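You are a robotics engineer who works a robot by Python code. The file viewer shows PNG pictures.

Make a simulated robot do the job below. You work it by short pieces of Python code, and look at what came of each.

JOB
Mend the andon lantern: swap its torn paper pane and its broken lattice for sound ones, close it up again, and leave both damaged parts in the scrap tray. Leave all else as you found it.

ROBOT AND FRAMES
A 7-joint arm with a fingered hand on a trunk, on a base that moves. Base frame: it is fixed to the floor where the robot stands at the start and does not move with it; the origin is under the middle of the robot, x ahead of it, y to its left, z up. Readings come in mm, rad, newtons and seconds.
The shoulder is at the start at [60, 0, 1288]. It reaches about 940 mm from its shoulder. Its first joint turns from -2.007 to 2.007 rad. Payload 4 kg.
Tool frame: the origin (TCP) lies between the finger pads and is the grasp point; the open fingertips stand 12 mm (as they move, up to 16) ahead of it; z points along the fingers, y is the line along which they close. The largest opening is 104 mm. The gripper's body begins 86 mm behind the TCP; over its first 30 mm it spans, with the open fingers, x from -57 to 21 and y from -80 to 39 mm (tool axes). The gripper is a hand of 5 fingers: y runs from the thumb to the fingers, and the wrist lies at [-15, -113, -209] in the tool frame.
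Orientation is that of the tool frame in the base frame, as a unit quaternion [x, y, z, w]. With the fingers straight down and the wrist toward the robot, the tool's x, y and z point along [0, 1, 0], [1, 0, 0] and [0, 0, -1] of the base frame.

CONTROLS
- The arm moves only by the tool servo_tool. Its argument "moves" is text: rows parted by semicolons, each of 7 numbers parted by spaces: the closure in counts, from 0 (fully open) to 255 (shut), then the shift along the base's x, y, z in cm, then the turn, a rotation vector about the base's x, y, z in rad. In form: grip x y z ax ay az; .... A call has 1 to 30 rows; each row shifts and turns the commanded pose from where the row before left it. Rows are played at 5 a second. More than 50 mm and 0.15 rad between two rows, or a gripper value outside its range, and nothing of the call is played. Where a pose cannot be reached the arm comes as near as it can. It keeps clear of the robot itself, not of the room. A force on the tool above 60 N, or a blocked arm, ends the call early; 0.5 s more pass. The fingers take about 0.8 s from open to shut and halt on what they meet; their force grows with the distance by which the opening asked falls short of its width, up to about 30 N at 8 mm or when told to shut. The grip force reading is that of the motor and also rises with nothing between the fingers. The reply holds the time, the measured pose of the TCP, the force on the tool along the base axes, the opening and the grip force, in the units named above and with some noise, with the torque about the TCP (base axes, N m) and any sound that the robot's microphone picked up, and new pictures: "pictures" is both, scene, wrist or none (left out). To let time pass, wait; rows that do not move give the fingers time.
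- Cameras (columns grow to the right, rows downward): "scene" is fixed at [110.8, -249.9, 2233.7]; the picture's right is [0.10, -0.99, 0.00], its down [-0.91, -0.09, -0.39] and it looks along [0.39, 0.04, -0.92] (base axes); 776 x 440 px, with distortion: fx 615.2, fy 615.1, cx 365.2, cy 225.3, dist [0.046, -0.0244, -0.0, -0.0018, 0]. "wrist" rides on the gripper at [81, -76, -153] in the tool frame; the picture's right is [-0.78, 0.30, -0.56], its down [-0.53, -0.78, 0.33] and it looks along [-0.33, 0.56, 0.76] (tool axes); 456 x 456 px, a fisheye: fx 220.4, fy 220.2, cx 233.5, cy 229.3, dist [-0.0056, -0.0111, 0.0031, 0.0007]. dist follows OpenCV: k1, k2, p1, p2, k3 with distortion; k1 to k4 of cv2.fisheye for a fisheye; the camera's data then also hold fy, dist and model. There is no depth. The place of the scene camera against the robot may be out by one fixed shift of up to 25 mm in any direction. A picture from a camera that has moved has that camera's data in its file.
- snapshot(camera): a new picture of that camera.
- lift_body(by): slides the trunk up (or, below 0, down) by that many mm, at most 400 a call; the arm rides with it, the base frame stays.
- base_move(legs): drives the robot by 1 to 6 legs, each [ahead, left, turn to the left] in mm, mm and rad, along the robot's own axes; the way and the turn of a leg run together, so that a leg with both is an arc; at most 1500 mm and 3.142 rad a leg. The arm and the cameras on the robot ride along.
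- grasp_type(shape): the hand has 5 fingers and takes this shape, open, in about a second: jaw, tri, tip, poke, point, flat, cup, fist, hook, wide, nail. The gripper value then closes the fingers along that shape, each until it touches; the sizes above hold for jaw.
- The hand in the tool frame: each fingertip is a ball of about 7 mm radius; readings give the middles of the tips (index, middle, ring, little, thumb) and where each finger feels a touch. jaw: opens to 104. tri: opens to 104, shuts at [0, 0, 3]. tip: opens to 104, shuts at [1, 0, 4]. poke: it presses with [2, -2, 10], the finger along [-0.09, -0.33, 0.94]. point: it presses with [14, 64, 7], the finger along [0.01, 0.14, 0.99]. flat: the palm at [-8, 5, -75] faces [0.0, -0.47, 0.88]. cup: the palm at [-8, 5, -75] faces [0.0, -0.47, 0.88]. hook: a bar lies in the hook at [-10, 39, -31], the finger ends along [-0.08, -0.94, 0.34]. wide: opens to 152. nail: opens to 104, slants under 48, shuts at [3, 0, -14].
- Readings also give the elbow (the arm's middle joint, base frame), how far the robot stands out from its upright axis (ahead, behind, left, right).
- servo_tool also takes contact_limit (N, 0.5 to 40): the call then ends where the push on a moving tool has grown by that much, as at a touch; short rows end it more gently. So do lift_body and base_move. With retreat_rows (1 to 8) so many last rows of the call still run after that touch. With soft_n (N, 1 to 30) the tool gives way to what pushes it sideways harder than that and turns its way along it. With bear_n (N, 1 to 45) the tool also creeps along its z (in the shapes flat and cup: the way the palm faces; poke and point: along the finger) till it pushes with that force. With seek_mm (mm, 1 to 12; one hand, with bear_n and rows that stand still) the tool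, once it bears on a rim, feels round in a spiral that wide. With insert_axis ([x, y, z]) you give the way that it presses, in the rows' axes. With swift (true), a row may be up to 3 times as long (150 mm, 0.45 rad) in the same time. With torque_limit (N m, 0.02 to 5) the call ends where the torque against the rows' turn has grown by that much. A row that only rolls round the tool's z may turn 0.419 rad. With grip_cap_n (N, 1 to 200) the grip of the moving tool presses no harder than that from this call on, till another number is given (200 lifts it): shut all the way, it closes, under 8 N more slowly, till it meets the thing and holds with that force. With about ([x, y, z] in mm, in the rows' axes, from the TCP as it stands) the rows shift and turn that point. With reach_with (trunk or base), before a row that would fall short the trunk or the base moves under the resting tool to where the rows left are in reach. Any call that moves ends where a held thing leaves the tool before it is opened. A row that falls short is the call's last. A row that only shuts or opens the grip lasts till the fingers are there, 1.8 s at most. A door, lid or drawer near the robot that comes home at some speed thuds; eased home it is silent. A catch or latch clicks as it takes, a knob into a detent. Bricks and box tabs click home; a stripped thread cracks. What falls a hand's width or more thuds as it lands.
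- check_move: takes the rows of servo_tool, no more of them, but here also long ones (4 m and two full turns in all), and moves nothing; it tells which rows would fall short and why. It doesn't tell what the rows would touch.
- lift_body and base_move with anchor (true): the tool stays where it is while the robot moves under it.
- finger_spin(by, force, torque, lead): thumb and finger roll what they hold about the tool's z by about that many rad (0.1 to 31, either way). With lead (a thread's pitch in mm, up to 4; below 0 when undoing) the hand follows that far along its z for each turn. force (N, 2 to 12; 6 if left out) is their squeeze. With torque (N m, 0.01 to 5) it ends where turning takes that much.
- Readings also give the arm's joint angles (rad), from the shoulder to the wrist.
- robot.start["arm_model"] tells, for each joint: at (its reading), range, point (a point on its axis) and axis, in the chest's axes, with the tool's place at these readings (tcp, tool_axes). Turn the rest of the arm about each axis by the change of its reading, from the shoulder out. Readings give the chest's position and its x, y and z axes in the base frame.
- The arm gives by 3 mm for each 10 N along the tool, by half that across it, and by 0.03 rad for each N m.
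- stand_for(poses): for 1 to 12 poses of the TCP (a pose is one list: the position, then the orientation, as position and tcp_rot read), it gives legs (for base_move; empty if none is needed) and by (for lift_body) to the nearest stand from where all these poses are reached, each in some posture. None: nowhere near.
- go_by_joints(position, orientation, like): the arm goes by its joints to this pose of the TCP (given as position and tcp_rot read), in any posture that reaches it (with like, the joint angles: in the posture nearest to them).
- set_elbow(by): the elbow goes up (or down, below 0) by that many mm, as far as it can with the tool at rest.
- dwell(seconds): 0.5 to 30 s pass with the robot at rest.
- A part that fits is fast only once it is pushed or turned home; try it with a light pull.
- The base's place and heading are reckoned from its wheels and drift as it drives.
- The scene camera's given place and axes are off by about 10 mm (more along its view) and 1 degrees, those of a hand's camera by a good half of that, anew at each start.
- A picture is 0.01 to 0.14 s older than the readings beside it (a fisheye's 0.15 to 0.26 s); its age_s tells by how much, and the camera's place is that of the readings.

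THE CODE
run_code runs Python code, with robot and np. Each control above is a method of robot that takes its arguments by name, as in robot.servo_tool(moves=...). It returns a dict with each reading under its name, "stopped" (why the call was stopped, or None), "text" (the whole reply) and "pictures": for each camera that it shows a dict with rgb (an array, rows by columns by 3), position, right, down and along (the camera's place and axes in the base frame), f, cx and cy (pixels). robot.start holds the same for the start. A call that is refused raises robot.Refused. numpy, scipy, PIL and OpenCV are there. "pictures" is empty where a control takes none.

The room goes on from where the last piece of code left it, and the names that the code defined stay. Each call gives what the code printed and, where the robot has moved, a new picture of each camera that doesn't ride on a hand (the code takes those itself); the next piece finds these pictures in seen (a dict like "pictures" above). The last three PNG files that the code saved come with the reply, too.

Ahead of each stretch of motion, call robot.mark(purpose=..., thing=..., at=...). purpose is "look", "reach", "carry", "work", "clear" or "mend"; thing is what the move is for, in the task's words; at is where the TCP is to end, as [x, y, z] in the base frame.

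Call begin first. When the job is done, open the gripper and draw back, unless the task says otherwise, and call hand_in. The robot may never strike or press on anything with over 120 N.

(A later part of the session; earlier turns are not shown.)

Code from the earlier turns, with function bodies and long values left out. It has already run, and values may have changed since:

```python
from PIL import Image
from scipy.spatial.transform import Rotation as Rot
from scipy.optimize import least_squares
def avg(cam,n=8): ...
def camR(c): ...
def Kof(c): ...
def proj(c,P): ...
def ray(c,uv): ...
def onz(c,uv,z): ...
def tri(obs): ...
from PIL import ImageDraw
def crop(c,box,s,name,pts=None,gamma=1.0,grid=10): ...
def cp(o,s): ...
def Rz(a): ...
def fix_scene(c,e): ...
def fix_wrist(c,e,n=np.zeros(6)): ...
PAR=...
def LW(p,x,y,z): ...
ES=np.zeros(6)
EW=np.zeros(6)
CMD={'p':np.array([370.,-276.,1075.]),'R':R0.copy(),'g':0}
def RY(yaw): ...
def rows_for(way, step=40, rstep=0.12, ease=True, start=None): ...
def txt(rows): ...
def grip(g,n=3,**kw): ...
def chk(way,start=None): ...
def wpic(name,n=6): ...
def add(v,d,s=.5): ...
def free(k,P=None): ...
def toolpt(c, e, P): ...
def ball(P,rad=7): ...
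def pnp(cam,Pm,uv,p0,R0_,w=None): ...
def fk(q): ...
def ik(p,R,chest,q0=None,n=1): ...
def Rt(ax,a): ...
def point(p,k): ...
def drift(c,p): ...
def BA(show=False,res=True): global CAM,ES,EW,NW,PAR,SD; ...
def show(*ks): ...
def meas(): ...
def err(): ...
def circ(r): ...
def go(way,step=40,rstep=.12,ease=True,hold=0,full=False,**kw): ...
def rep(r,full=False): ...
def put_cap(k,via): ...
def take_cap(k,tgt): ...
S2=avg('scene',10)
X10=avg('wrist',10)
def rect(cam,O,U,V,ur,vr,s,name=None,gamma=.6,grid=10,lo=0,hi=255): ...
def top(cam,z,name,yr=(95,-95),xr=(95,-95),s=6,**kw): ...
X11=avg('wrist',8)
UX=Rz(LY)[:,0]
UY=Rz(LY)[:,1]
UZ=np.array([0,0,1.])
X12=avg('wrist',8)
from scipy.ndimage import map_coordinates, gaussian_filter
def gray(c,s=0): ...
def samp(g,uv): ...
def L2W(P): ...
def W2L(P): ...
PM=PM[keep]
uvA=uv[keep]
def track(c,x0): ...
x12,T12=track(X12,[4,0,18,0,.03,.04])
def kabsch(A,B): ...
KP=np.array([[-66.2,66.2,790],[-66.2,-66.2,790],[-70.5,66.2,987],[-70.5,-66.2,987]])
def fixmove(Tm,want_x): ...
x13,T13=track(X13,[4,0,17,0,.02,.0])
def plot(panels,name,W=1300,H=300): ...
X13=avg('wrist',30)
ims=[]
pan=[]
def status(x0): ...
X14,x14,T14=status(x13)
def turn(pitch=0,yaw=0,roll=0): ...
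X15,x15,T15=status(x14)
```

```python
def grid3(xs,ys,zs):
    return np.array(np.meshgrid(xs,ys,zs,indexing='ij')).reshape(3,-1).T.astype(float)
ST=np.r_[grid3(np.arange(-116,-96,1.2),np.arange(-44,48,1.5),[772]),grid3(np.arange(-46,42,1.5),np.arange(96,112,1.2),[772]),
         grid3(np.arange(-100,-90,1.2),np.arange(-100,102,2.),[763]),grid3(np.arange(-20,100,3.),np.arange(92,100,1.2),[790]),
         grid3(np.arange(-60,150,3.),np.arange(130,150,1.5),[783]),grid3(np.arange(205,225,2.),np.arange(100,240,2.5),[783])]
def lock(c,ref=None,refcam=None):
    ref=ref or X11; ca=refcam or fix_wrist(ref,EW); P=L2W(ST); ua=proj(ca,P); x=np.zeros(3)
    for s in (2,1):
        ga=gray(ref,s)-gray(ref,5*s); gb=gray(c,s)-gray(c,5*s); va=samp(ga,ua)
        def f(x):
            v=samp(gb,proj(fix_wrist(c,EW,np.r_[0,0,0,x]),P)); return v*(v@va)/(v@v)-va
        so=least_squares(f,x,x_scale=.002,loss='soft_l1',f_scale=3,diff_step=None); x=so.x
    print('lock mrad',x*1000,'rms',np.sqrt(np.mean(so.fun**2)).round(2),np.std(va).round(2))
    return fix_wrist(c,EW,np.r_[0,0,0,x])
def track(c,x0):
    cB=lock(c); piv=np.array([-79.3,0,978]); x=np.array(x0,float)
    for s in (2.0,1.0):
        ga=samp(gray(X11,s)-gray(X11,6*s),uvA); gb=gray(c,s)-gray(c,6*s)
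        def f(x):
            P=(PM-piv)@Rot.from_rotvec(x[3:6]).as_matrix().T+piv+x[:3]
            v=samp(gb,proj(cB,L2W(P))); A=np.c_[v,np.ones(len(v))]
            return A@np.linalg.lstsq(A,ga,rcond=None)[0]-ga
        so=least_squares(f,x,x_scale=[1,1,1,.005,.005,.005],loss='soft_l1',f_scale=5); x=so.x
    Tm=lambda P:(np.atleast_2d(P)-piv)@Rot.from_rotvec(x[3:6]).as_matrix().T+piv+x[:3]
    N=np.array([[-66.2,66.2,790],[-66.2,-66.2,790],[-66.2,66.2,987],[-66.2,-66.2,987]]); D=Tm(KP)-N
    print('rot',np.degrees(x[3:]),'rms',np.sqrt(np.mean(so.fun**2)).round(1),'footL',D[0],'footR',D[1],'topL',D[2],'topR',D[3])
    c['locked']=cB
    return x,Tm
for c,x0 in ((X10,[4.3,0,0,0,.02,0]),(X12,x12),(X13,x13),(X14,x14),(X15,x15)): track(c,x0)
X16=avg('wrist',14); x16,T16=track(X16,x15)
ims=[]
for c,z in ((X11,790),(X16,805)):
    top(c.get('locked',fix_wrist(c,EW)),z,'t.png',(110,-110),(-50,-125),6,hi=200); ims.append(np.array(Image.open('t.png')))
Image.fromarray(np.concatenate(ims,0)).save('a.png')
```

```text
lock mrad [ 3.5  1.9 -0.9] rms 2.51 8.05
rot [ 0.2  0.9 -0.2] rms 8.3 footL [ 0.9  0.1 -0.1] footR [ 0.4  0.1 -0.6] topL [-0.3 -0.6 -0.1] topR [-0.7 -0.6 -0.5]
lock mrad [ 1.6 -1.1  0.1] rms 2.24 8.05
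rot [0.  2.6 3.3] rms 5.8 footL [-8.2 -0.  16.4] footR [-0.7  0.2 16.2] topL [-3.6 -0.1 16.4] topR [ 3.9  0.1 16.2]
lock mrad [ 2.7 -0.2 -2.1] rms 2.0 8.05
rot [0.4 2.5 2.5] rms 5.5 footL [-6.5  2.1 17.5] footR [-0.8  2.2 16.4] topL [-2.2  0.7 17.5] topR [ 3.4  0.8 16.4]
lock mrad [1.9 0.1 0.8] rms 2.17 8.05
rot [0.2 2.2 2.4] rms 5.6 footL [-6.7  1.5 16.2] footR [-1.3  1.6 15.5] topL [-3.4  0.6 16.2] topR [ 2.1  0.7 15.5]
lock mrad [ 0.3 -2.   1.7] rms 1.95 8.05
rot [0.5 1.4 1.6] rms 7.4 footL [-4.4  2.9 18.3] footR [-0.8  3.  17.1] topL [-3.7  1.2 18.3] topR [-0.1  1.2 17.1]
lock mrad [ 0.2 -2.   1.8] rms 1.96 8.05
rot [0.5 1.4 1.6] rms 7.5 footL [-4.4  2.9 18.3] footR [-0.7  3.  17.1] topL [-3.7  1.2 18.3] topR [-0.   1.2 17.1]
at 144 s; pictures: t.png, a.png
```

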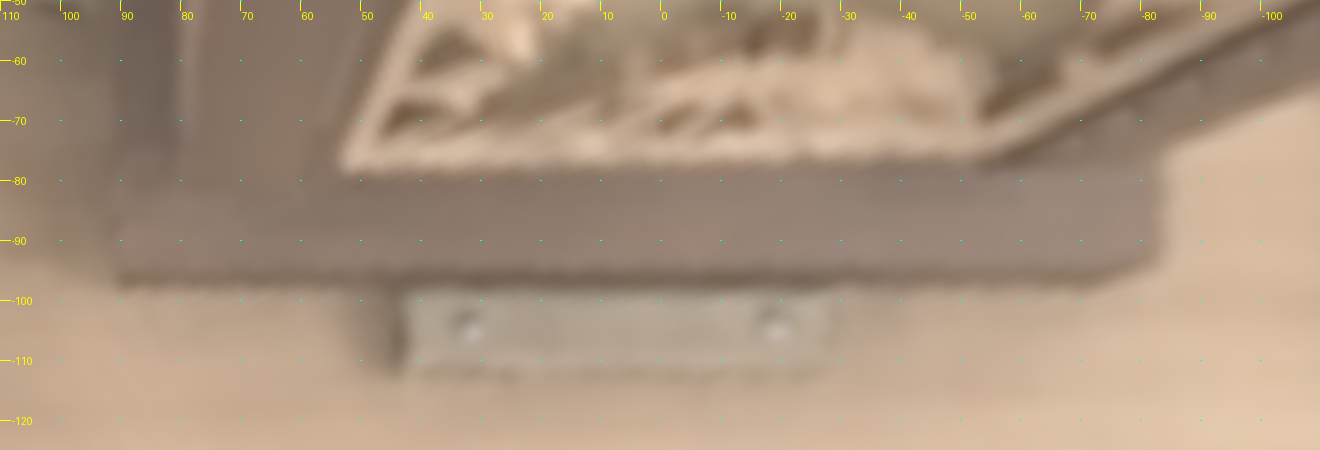

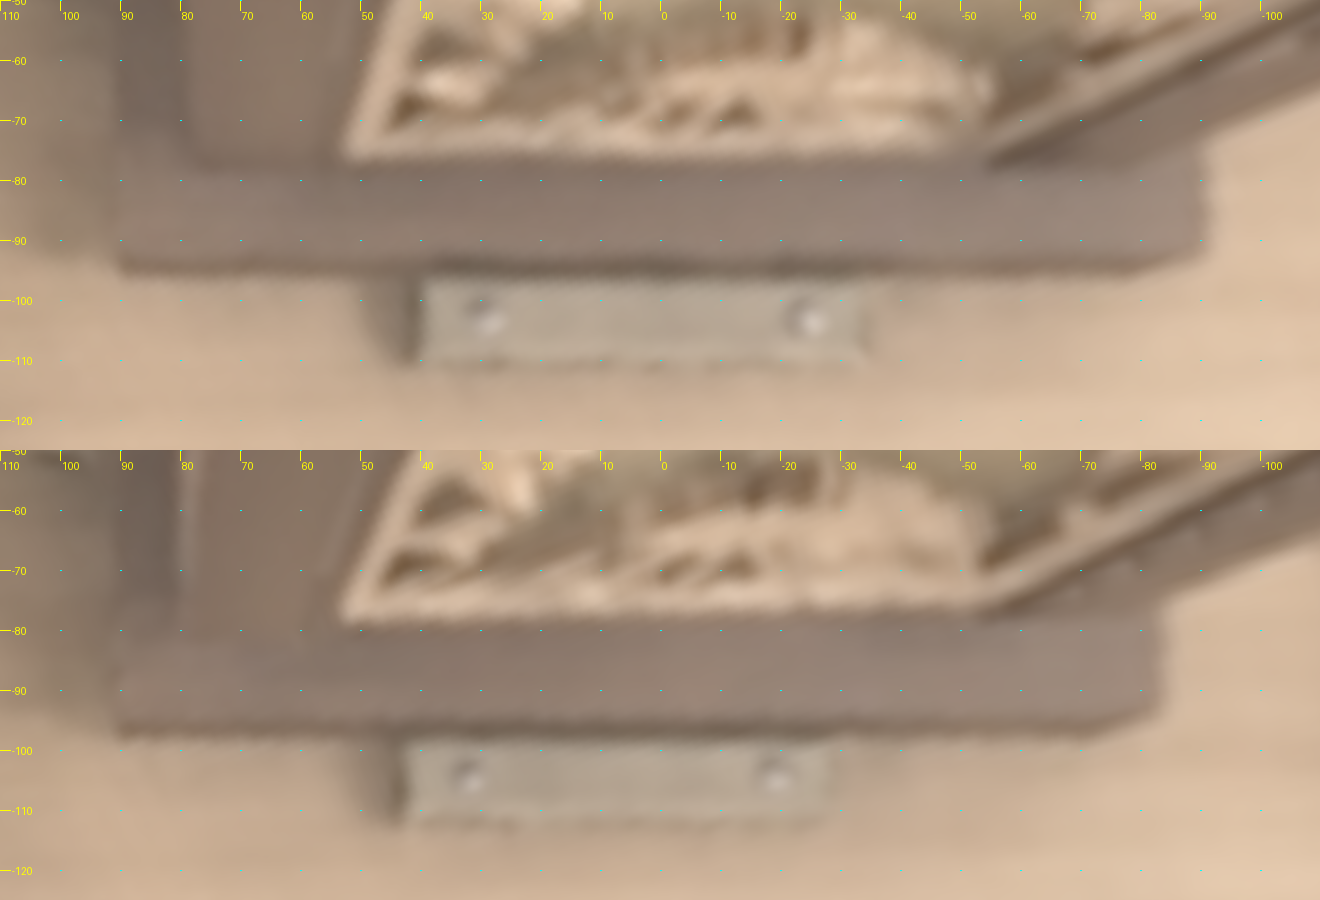

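```python
r=go([(CMD['p']-1.2*UX-1.2*UY,turn(-1,-1,-.4)@CMD['R'],255),(CMD['p']-1.2*UX-1.2*UY-5*UZ,None,255)],step=1.0,rstep=.01,ease=False,contact_limit=2.5,hold=2)
X17,x17,T17=status(x16)
crop(X17,(85,180,250,340),7,'c.png',gamma=.55)
```

```text
t 145.7 STOP stopped in row 8: the force on the tool changed by as much as was aske pos [486.7, -30.6, 998.4] err [ 0.8 -1.   0. ] rerr [2.5 2.4 1.3] F [-0.5, -0.2, 0.0] T [-0.03, 0.04, 0.02] w 4.0 ff 8.2
    {'touch': [[9.5, 1.0, 3.5], [-8.9, 2.6, 3.9], None, None, [1.0, -10.5, 4.5]]}
lock mrad [ 0.7 -1.5  2.1] rms 2.22 8.05
rot [0.8 1.4 0.5] rms 8.3 footL [-4.4  2.1 18.3] footR [-3.2  2.1 16.5] topL [-3.9 -0.7 18.4] topR [-2.7 -0.6 16.5]
at 146 s; pictures: scene, a.png, b.png, c.png
```

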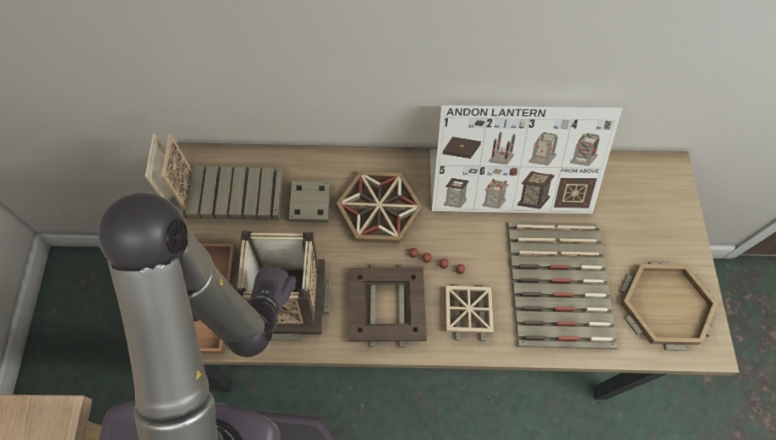

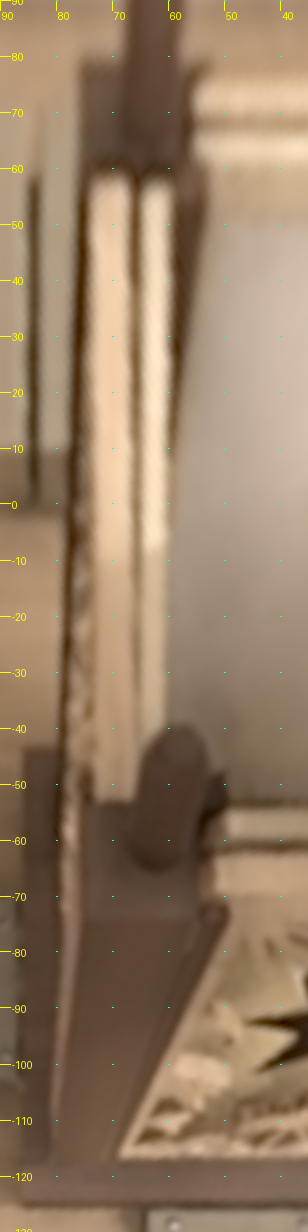

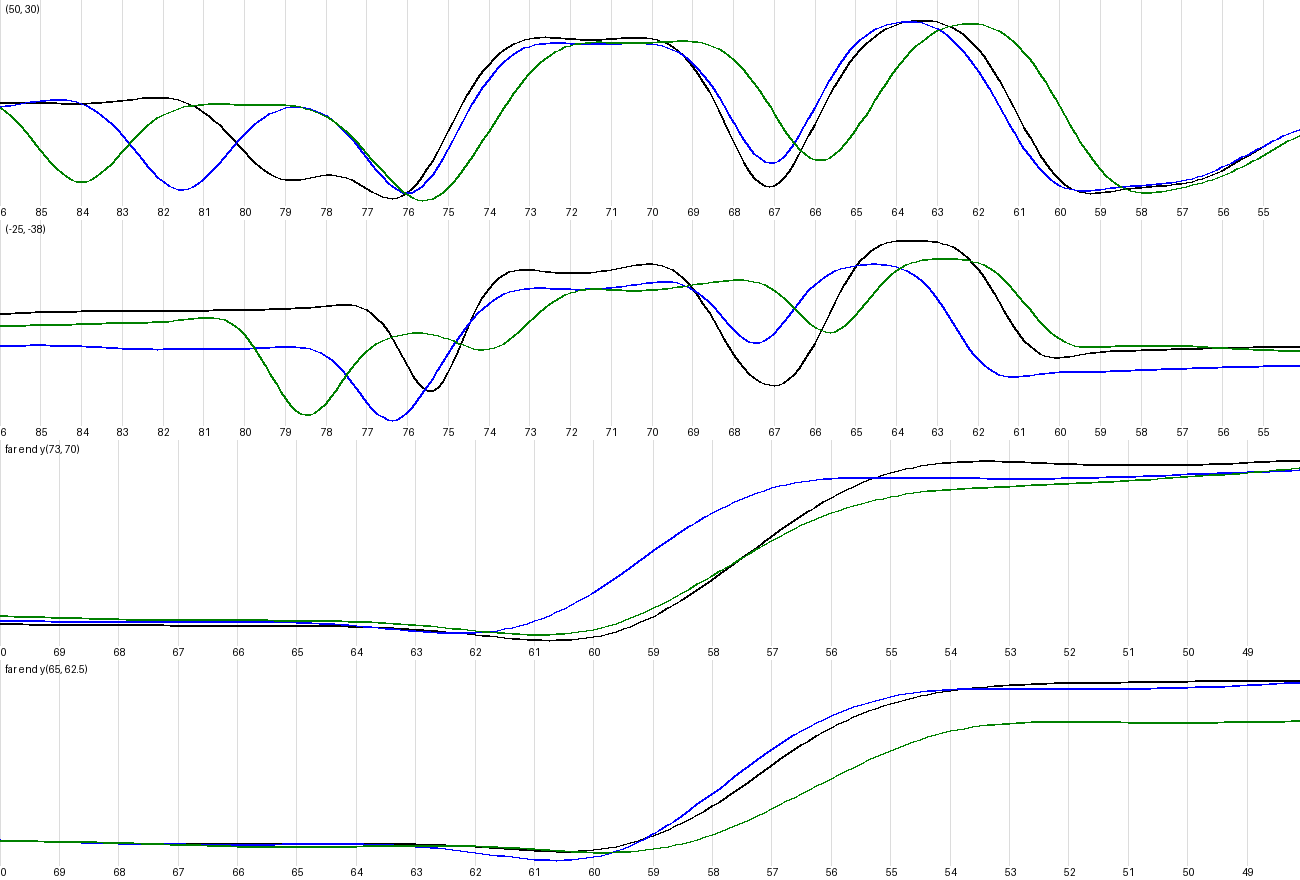

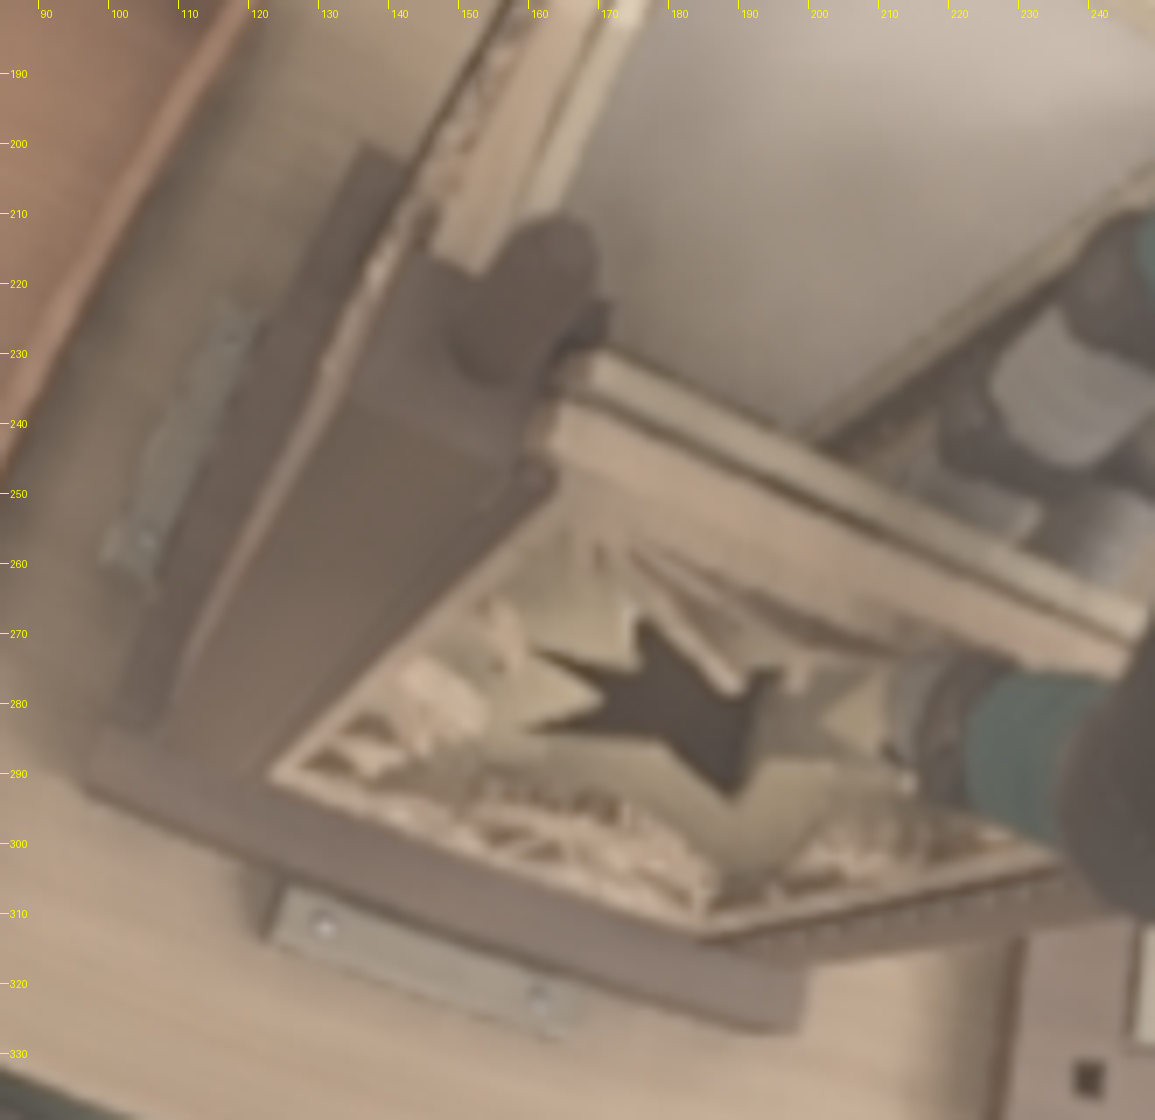

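```python
def front(c,x,name=None,yr=(95,45),zr=(1010,770),s=5,**kw):
    return rect(c.get('locked',None) or fix_wrist(c,EW),LW(PAR,x,0,0),Rz(PAR['yaw'])[:,1],UZ,yr,zr,s,name,**kw)
def side_by(lst,name,ax=1):
    ims=[]
    for f in lst: f('t.png'); ims.append(np.array(Image.open('t.png')))
    Image.fromarray(np.concatenate(ims,ax)).save(name)
def postedge(cs):
    pan=[]
    for zr in [(980,950),(900,870),(850,825)]:
        pan.append(('left post front face, z'+str(zr),[(lambda o:(o[1],o[0].mean((0,2))))(front(c,x,None,(92,46),zr,8)) for c,x in cs]))
    pan.append(('base left edge',[(lambda o:(o[1],o[0].mean((0,2))))(top(c.get('locked') or fix_wrist(c,EW),789,None,(110,64),(-55,-85),8)) for c,x in cs]))
    pan.append(('right edge of lattice, z 860-830',[(lambda o:(o[1],o[0].mean((0,2))))(front(c,x+2,None,(-40,-86),(860,830),8)) for c,x in cs]))
    plot(pan,'b.png',H=240)
cs=[(X10,-77.5),(X11,-79),(X16,-81),(X17,-81)]
side_by([lambda n,c=c,x=x:front(c,x,n,lo=20,hi=170,gamma=.8) for c,x in cs],'a.png')
postedge(cs)
```

```text
at 146 s; pictures: t.png, a.png, b.png
```

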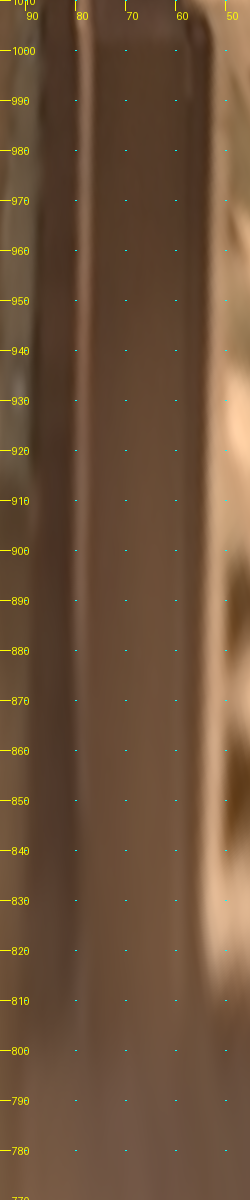

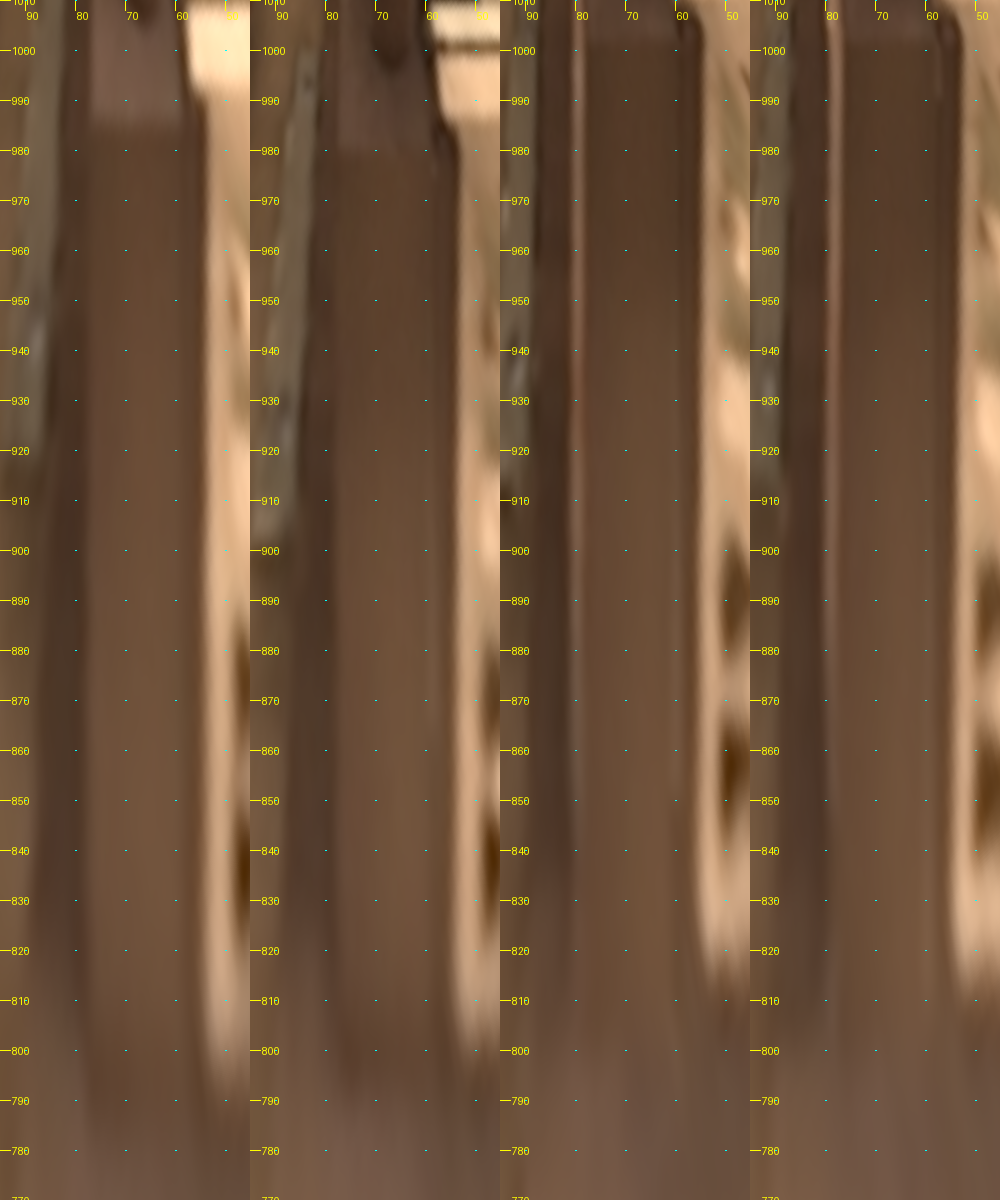

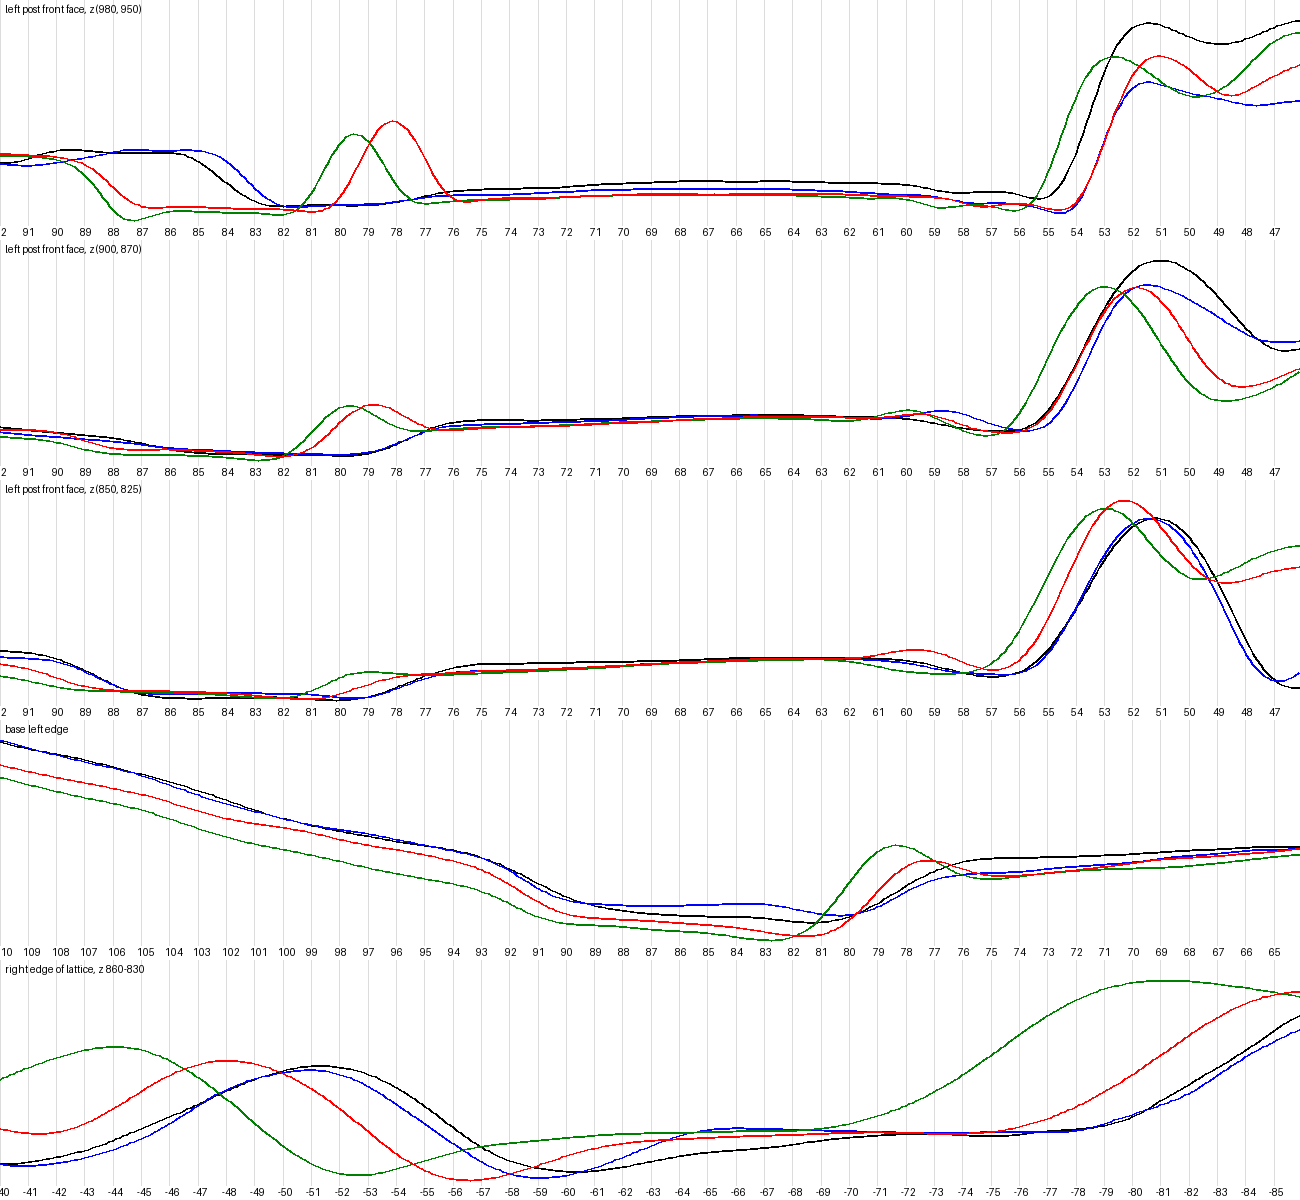

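```python
X17=avg('wrist',40); X17['locked']=lock(X17); print(W2L(X17['locked']['position']),W2L(X16['locked']['position']))
side_by([lambda n,c=c:top(c['locked'],790,n,(100,55),(110,-100),6,lo=20,hi=190,gamma=.7) for c in (X16,X17)]+
        [lambda n,c=c:top(c['locked'],987,n,(100,55),(80,-130),6,lo=20,hi=190,gamma=.7) for c in (X16,X17)],'a.png')
S6=avg('scene',20)
side_by([lambda n,c=c:top(fix_scene(c,ES),790,n,(150,-110),(200,-120),3,gamma=.55) for c in (S2,S6)],'b.png')
```

```text
lock mrad [ 0.7 -1.5  2.1] rms 2.23 8.05
[[-148.7   82.8 1143.1]] [[-146.9   83.5 1144.7]]
at 146 s; pictures: a.png, t.png, b.png
```

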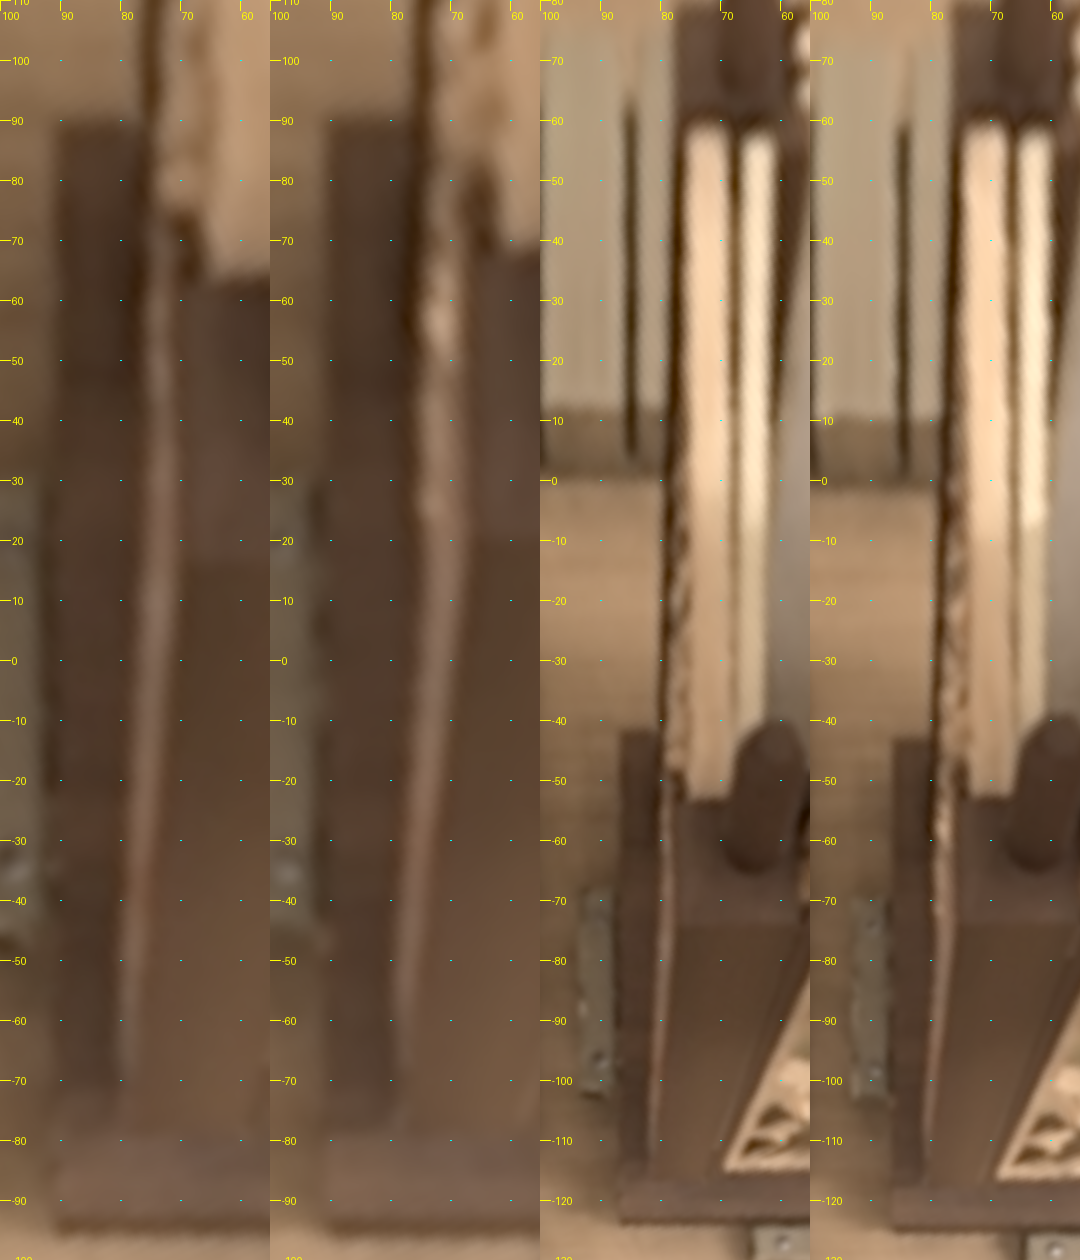

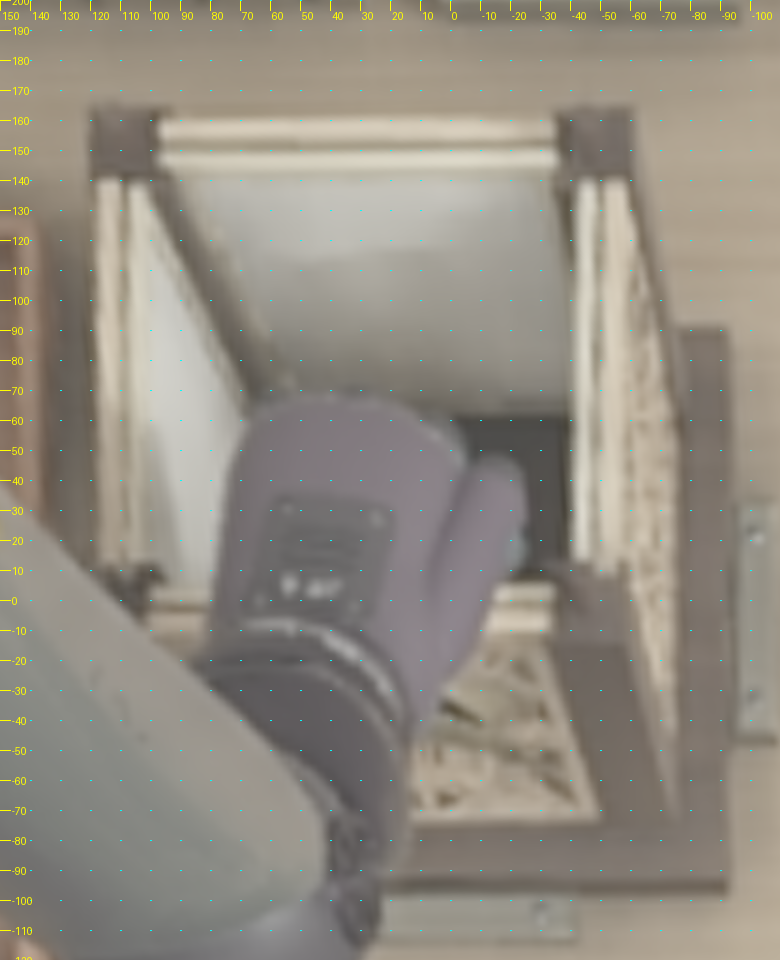

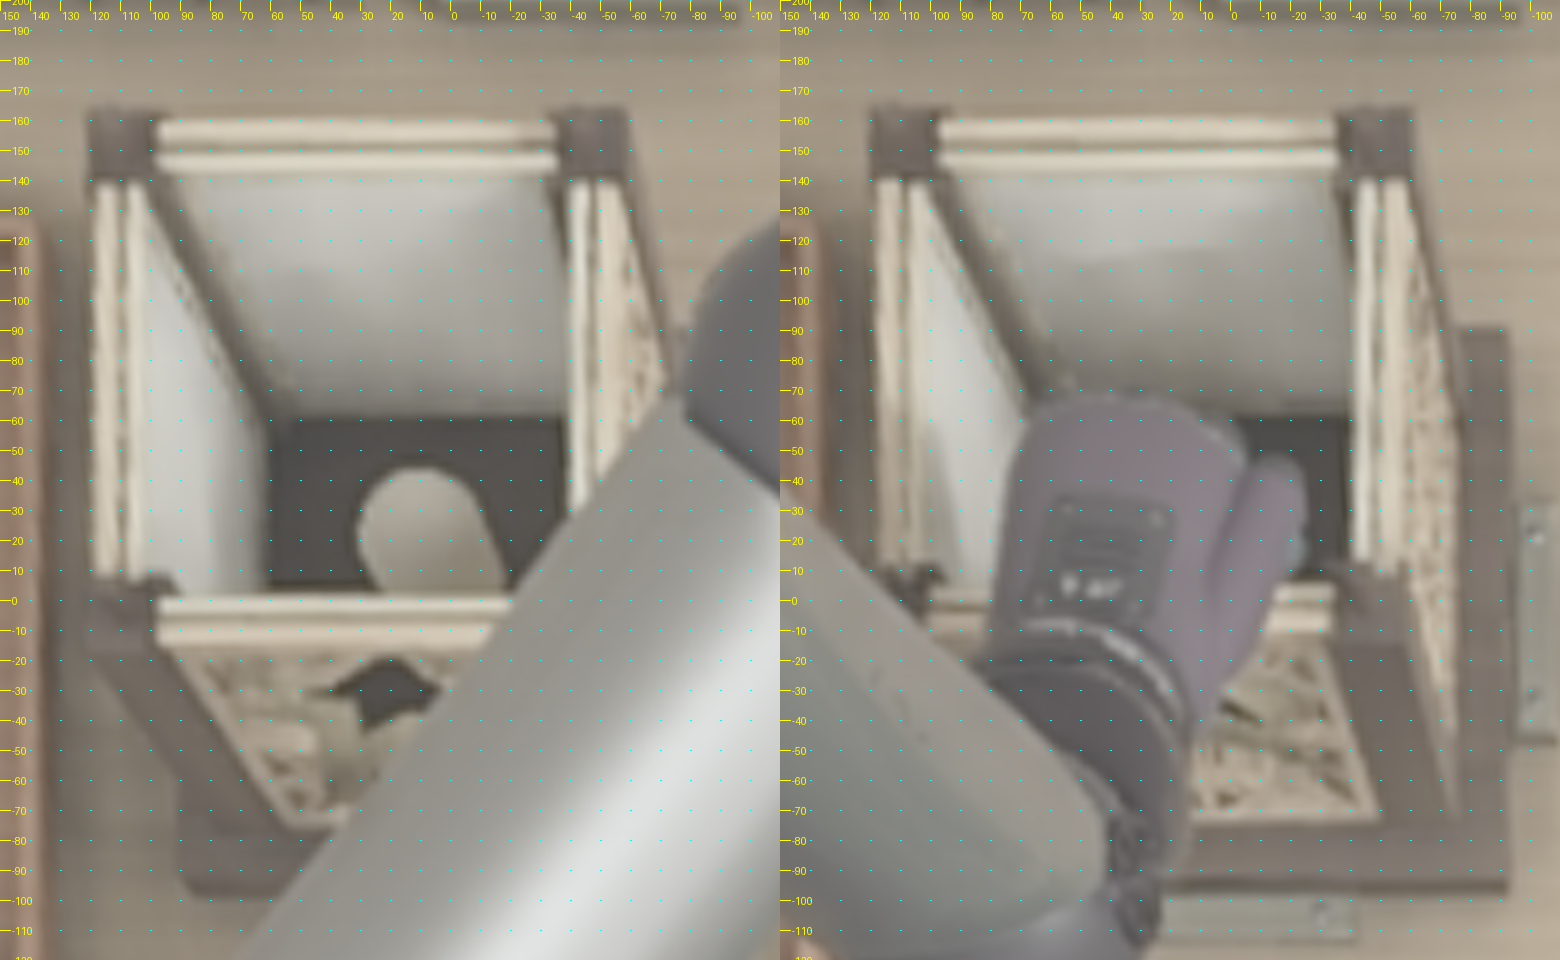

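```python
def edges(us,p):  # positions of the steepest slopes
    g=np.gradient(gaussian_filter(p,2),us); out=[]
    for i in range(2,len(g)-2):
        if abs(g[i])>abs(g[i-1]) and abs(g[i])>=abs(g[i+1]) and abs(g[i])>2.0: out.append((round(float(us[i]),1),round(float(g[i]))))
    return out
def status2(x0,n=16):
    c=avg('wrist',n); x,Tm=track(c,x0); cam=c['locked']
    for nm,xr in(('far',(50,30)),('near',(-22,-36))):
        o=top(cam,987,None,(82,56),xr,8); print(nm,edges(o[1],o[0].mean((0,2))))
    for nm,yr in(('lat end',(72.5,69.5)),('pap end',(64.5,62))):
        o=top(cam,987,None,yr,(66,50),8); print(nm,edges(o[2],o[0].mean((1,2))))
    for zr,xx in(((985,955),-77.5+Tm(KP)[2][0]+66.2+.8),((850,825),-77.5+Tm(KP)[0][0]+66.2+.8)):
        o=front(c,xx,None,(84,50),zr,8); print('post',zr,edges(o[1],o[0].mean((0,2))))
    top(cam,987,'a.png',(95,35),(85,-130),5.6,lo=20,hi=200,gamma=.65,grid=10)
    return c,x,Tm
r=go([(CMD['p']-2.2*UX+0.4*UY,None,255)],step=1.0,ease=False,contact_limit=3,hold=1)
X18,x18,T18=status2(x17)
for c in (X11,X12,X17):
    cam=c.get('locked') or fix_wrist(c,EW); o=top(cam,987,None,(82,56),(-22,-36),8); print('ref near',edges(o[1],o[0].mean((0,2))))
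```

```text
t 146.6  pos [484.0, -29.3, 1000.7] err [0.3 0.1 2.3] rerr [ 5.2 -0.5  1.4] F [-0.4, 0.7, -1.0] T [0.02, 0.04, 0.04] w 4.0 ff 8.4
    {'touch': [[8.6, 1.0, 3.9], [-8.6, 3.1, 4.5], None, None, [1.2, -10.3, 3.2]]}
lock mrad [ 2.  -0.3  2.6] rms 2.07 8.05
rot [0.6 1.1 0.5] rms 8.1 footL [-4.3  2.4 17.8] footR [-3.2  2.4 16.3] topL [-4.8  0.2 17.8] topR [-3.7  0.2 16.4]
far [(77.9, 36), (75.2, -49), (68.2, 49), (65.8, -49), (61.0, 51), (56.6, -14)]
near [(80.0, 35), (78.1, -24), (75.6, 4), (73.9, -18), (70.2, -2), (67.6, 21), (65.8, -28), (61.9, 24)]
lat end [(61.2, 4), (57.0, -26)]
pap end [(60.8, 3), (56.2, -26)]
post (985, 955) [(79.8, -17), (77.5, 16), (58.5, 3), (53.4, -25), (50.6, 7)]
post (850, 825) [(79.9, -4), (60.9, -2), (58.4, 4), (54.8, -21), (50.9, 14)]
ref near [(76.2, 34), (74.6, -43), (70.9, -3), (68.5, 34), (65.6, -39), (61.5, 31), (59.4, -3)]
ref near [(76.6, 7), (74.9, -23), (71.6, -3), (69.0, 34), (66.5, -31), (62.1, 33), (60.0, -5)]
ref near [(79.6, 35), (77.8, -26), (75.0, 7), (73.2, -18), (69.5, -3), (66.9, 20), (65.0, -25), (61.1, 23)]
at 147 s; pictures: scene, a.png
```

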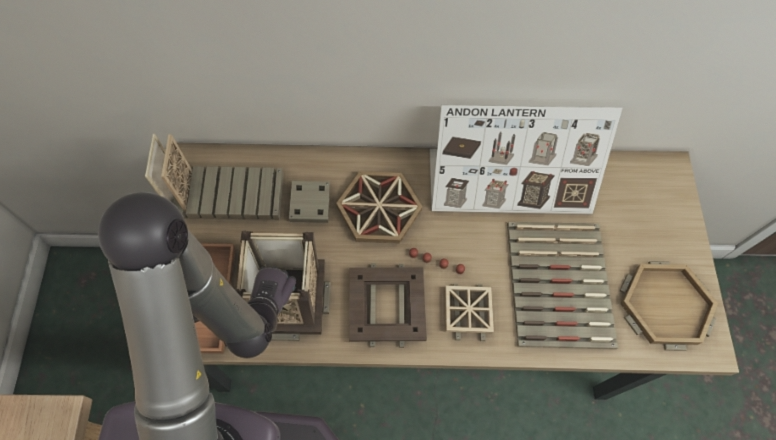

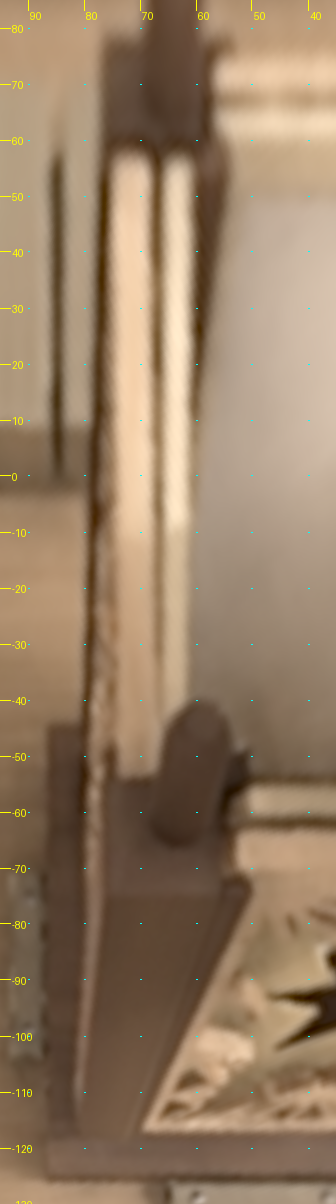

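```python
for nm,c,z in (('X10 free',X10,987),('X11 squeezed',X11,987),('X18',X18,1004)):
    cam=c.get('locked') or fix_wrist(c,EW)
    o=top(cam,z,None,(48,36),(-58,-86),8); print(nm,edges(o[2],o[0].mean((1,2))))
X18=avg('wrist',60); X18['locked']=lock(X18)
def sharpen(c,s=1.0,k=1.5):
    q=dict(c); q['rgb']=c['rgb']+k*(c['rgb']-gaussian_filter(c['rgb'],(s,s,0))); return q
side_by([lambda n:top(sharpen(X18['locked']),1003.5,n,(84,46),(-44,-88),20,lo=20,hi=120,gamma=.9,grid=5),
         lambda n:top(sharpen(fix_wrist(X11,EW)),987,n,(84,46),(-44,-88),20,lo=20,hi=120,gamma=.9,grid=5)],'a.png')
S6=avg('scene',40)
top(sharpen(fix_scene(S6,ES)),1000,'b.png',(95,-95),(-30,-95),7.5,gamma=.7,lo=20,hi=200)
```

```text
X10 free [(-62.1, -49), (-66.6, 50), (-69.0, -42), (-75.2, 16), (-79.9, 6)]
X11 squeezed [(-60.8, -9), (-63.9, -2), (-66.8, -34), (-71.0, 46), (-72.9, -44), (-79.1, 24), (-82.9, 8), (-85.5, 10)]
X18 [(-58.6, 2), (-63.8, 5), (-66.0, -21), (-70.2, 30), (-72.8, -35), (-78.8, 5), (-83.5, 10), (-85.6, 4)]
lock mrad [ 2.1 -0.3  2.6] rms 2.08 8.05
at 147 s; pictures: t.png, a.png, b.png
```

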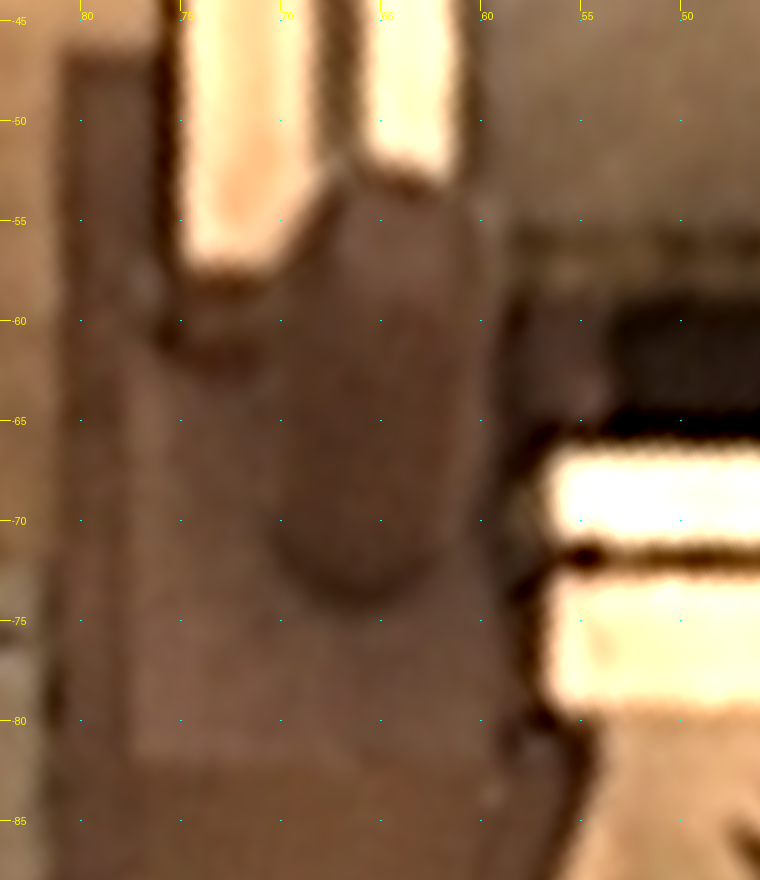

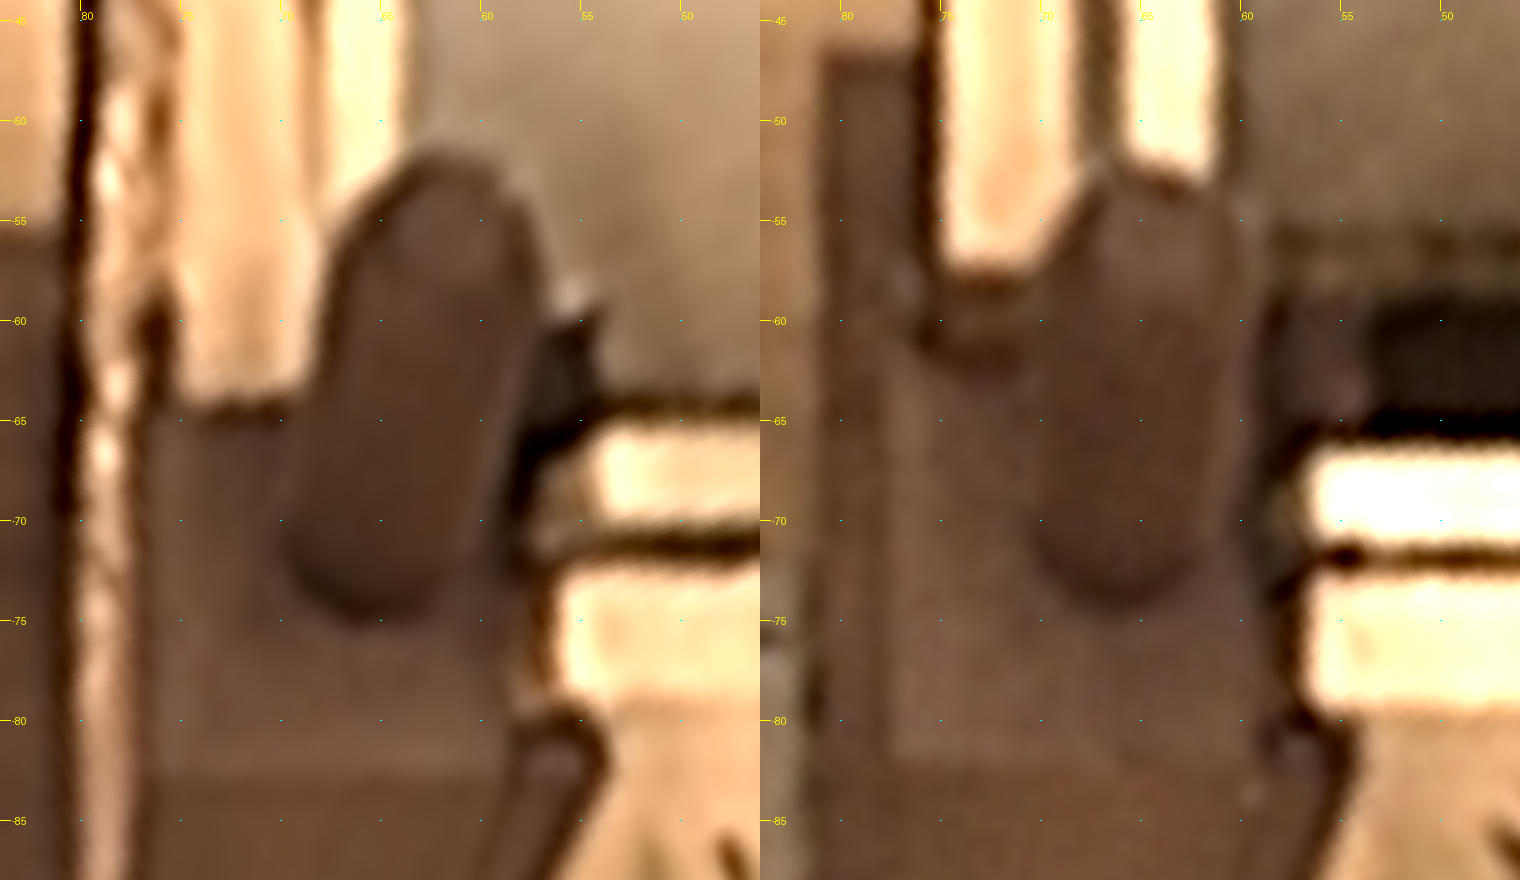

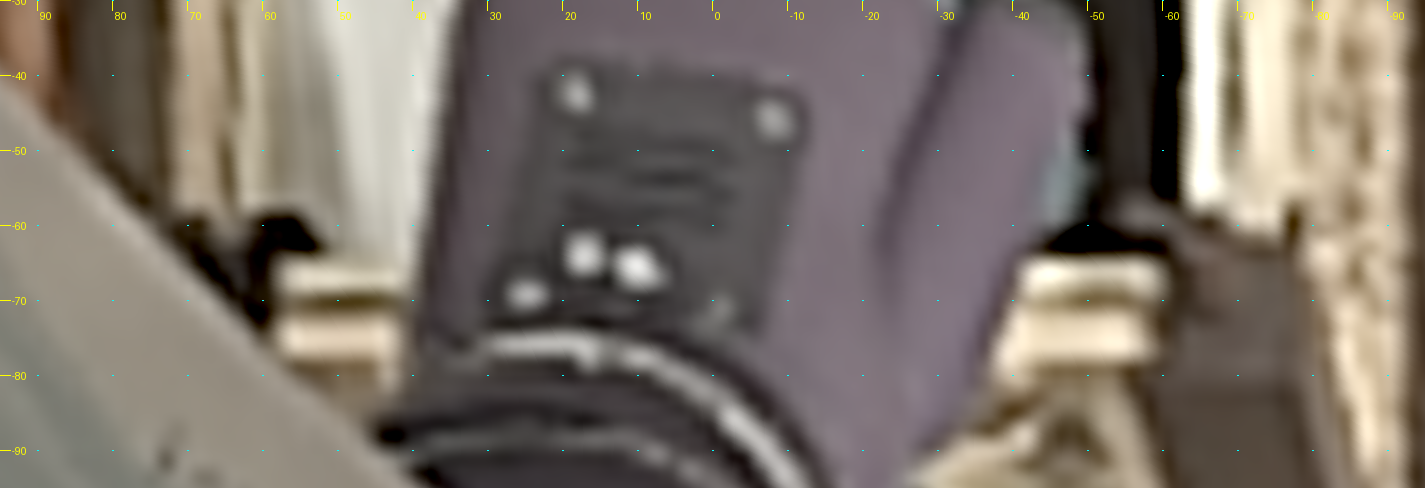

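```python
P0=CMD['p'].copy()-1.0*UZ
def rel(x,y,z=0): return (P0+x*UX+y*UY+z*UZ,None,255)
r=go([rel(2.5,0),rel(2.5,2.2),rel(-2.0,2.2),rel(-2.0,-0.2)],step=1.0,ease=False,hold=1)
X19,x19,T19=status2(x18)
```

```text
t 149.5  pos [480.9, -29.2, 999.9] err [-0.8  0.5  2.5] rerr [ 5.2 -0.5  1.4] F [0.2, 1.4, 1.6] T [-0.03, -0.01, 0.01] w 4.1 ff 8.1
    {'touch': [[8.6, 1.0, 4.2], [-8.9, 3.6, 3.7], None, None, [0.8, -10.2, 3.8]]}
lock mrad [0.2 0.1 0.8] rms 2.02 8.05
rot [0.2 0.2 0.5] rms 7.4 footL [-4.5  1.6 17.1] footR [-3.3  1.6 16.5] topL [-8.2  0.8 17.1] topR [-7.   0.8 16.5]
far [(78.0, 37), (75.2, -50), (68.5, 42), (66.2, -46), (61.9, 51), (56.6, -15)]
near [(80.2, 36), (78.4, -25), (76.4, 3), (74.8, -18), (70.9, -2), (68.9, 7), (67.1, -14), (63.5, 27)]
lat end [(62.8, 3), (58.5, -25)]
pap end [(58.1, -24)]
post (985, 955) [(80.2, -17), (78.1, 15), (58.9, 3), (54.0, -24), (50.8, 7)]
post (850, 825) [(80.2, -6), (59.6, 3), (54.6, -18), (50.6, 12)]
at 150 s; pictures: scene, a.png
```

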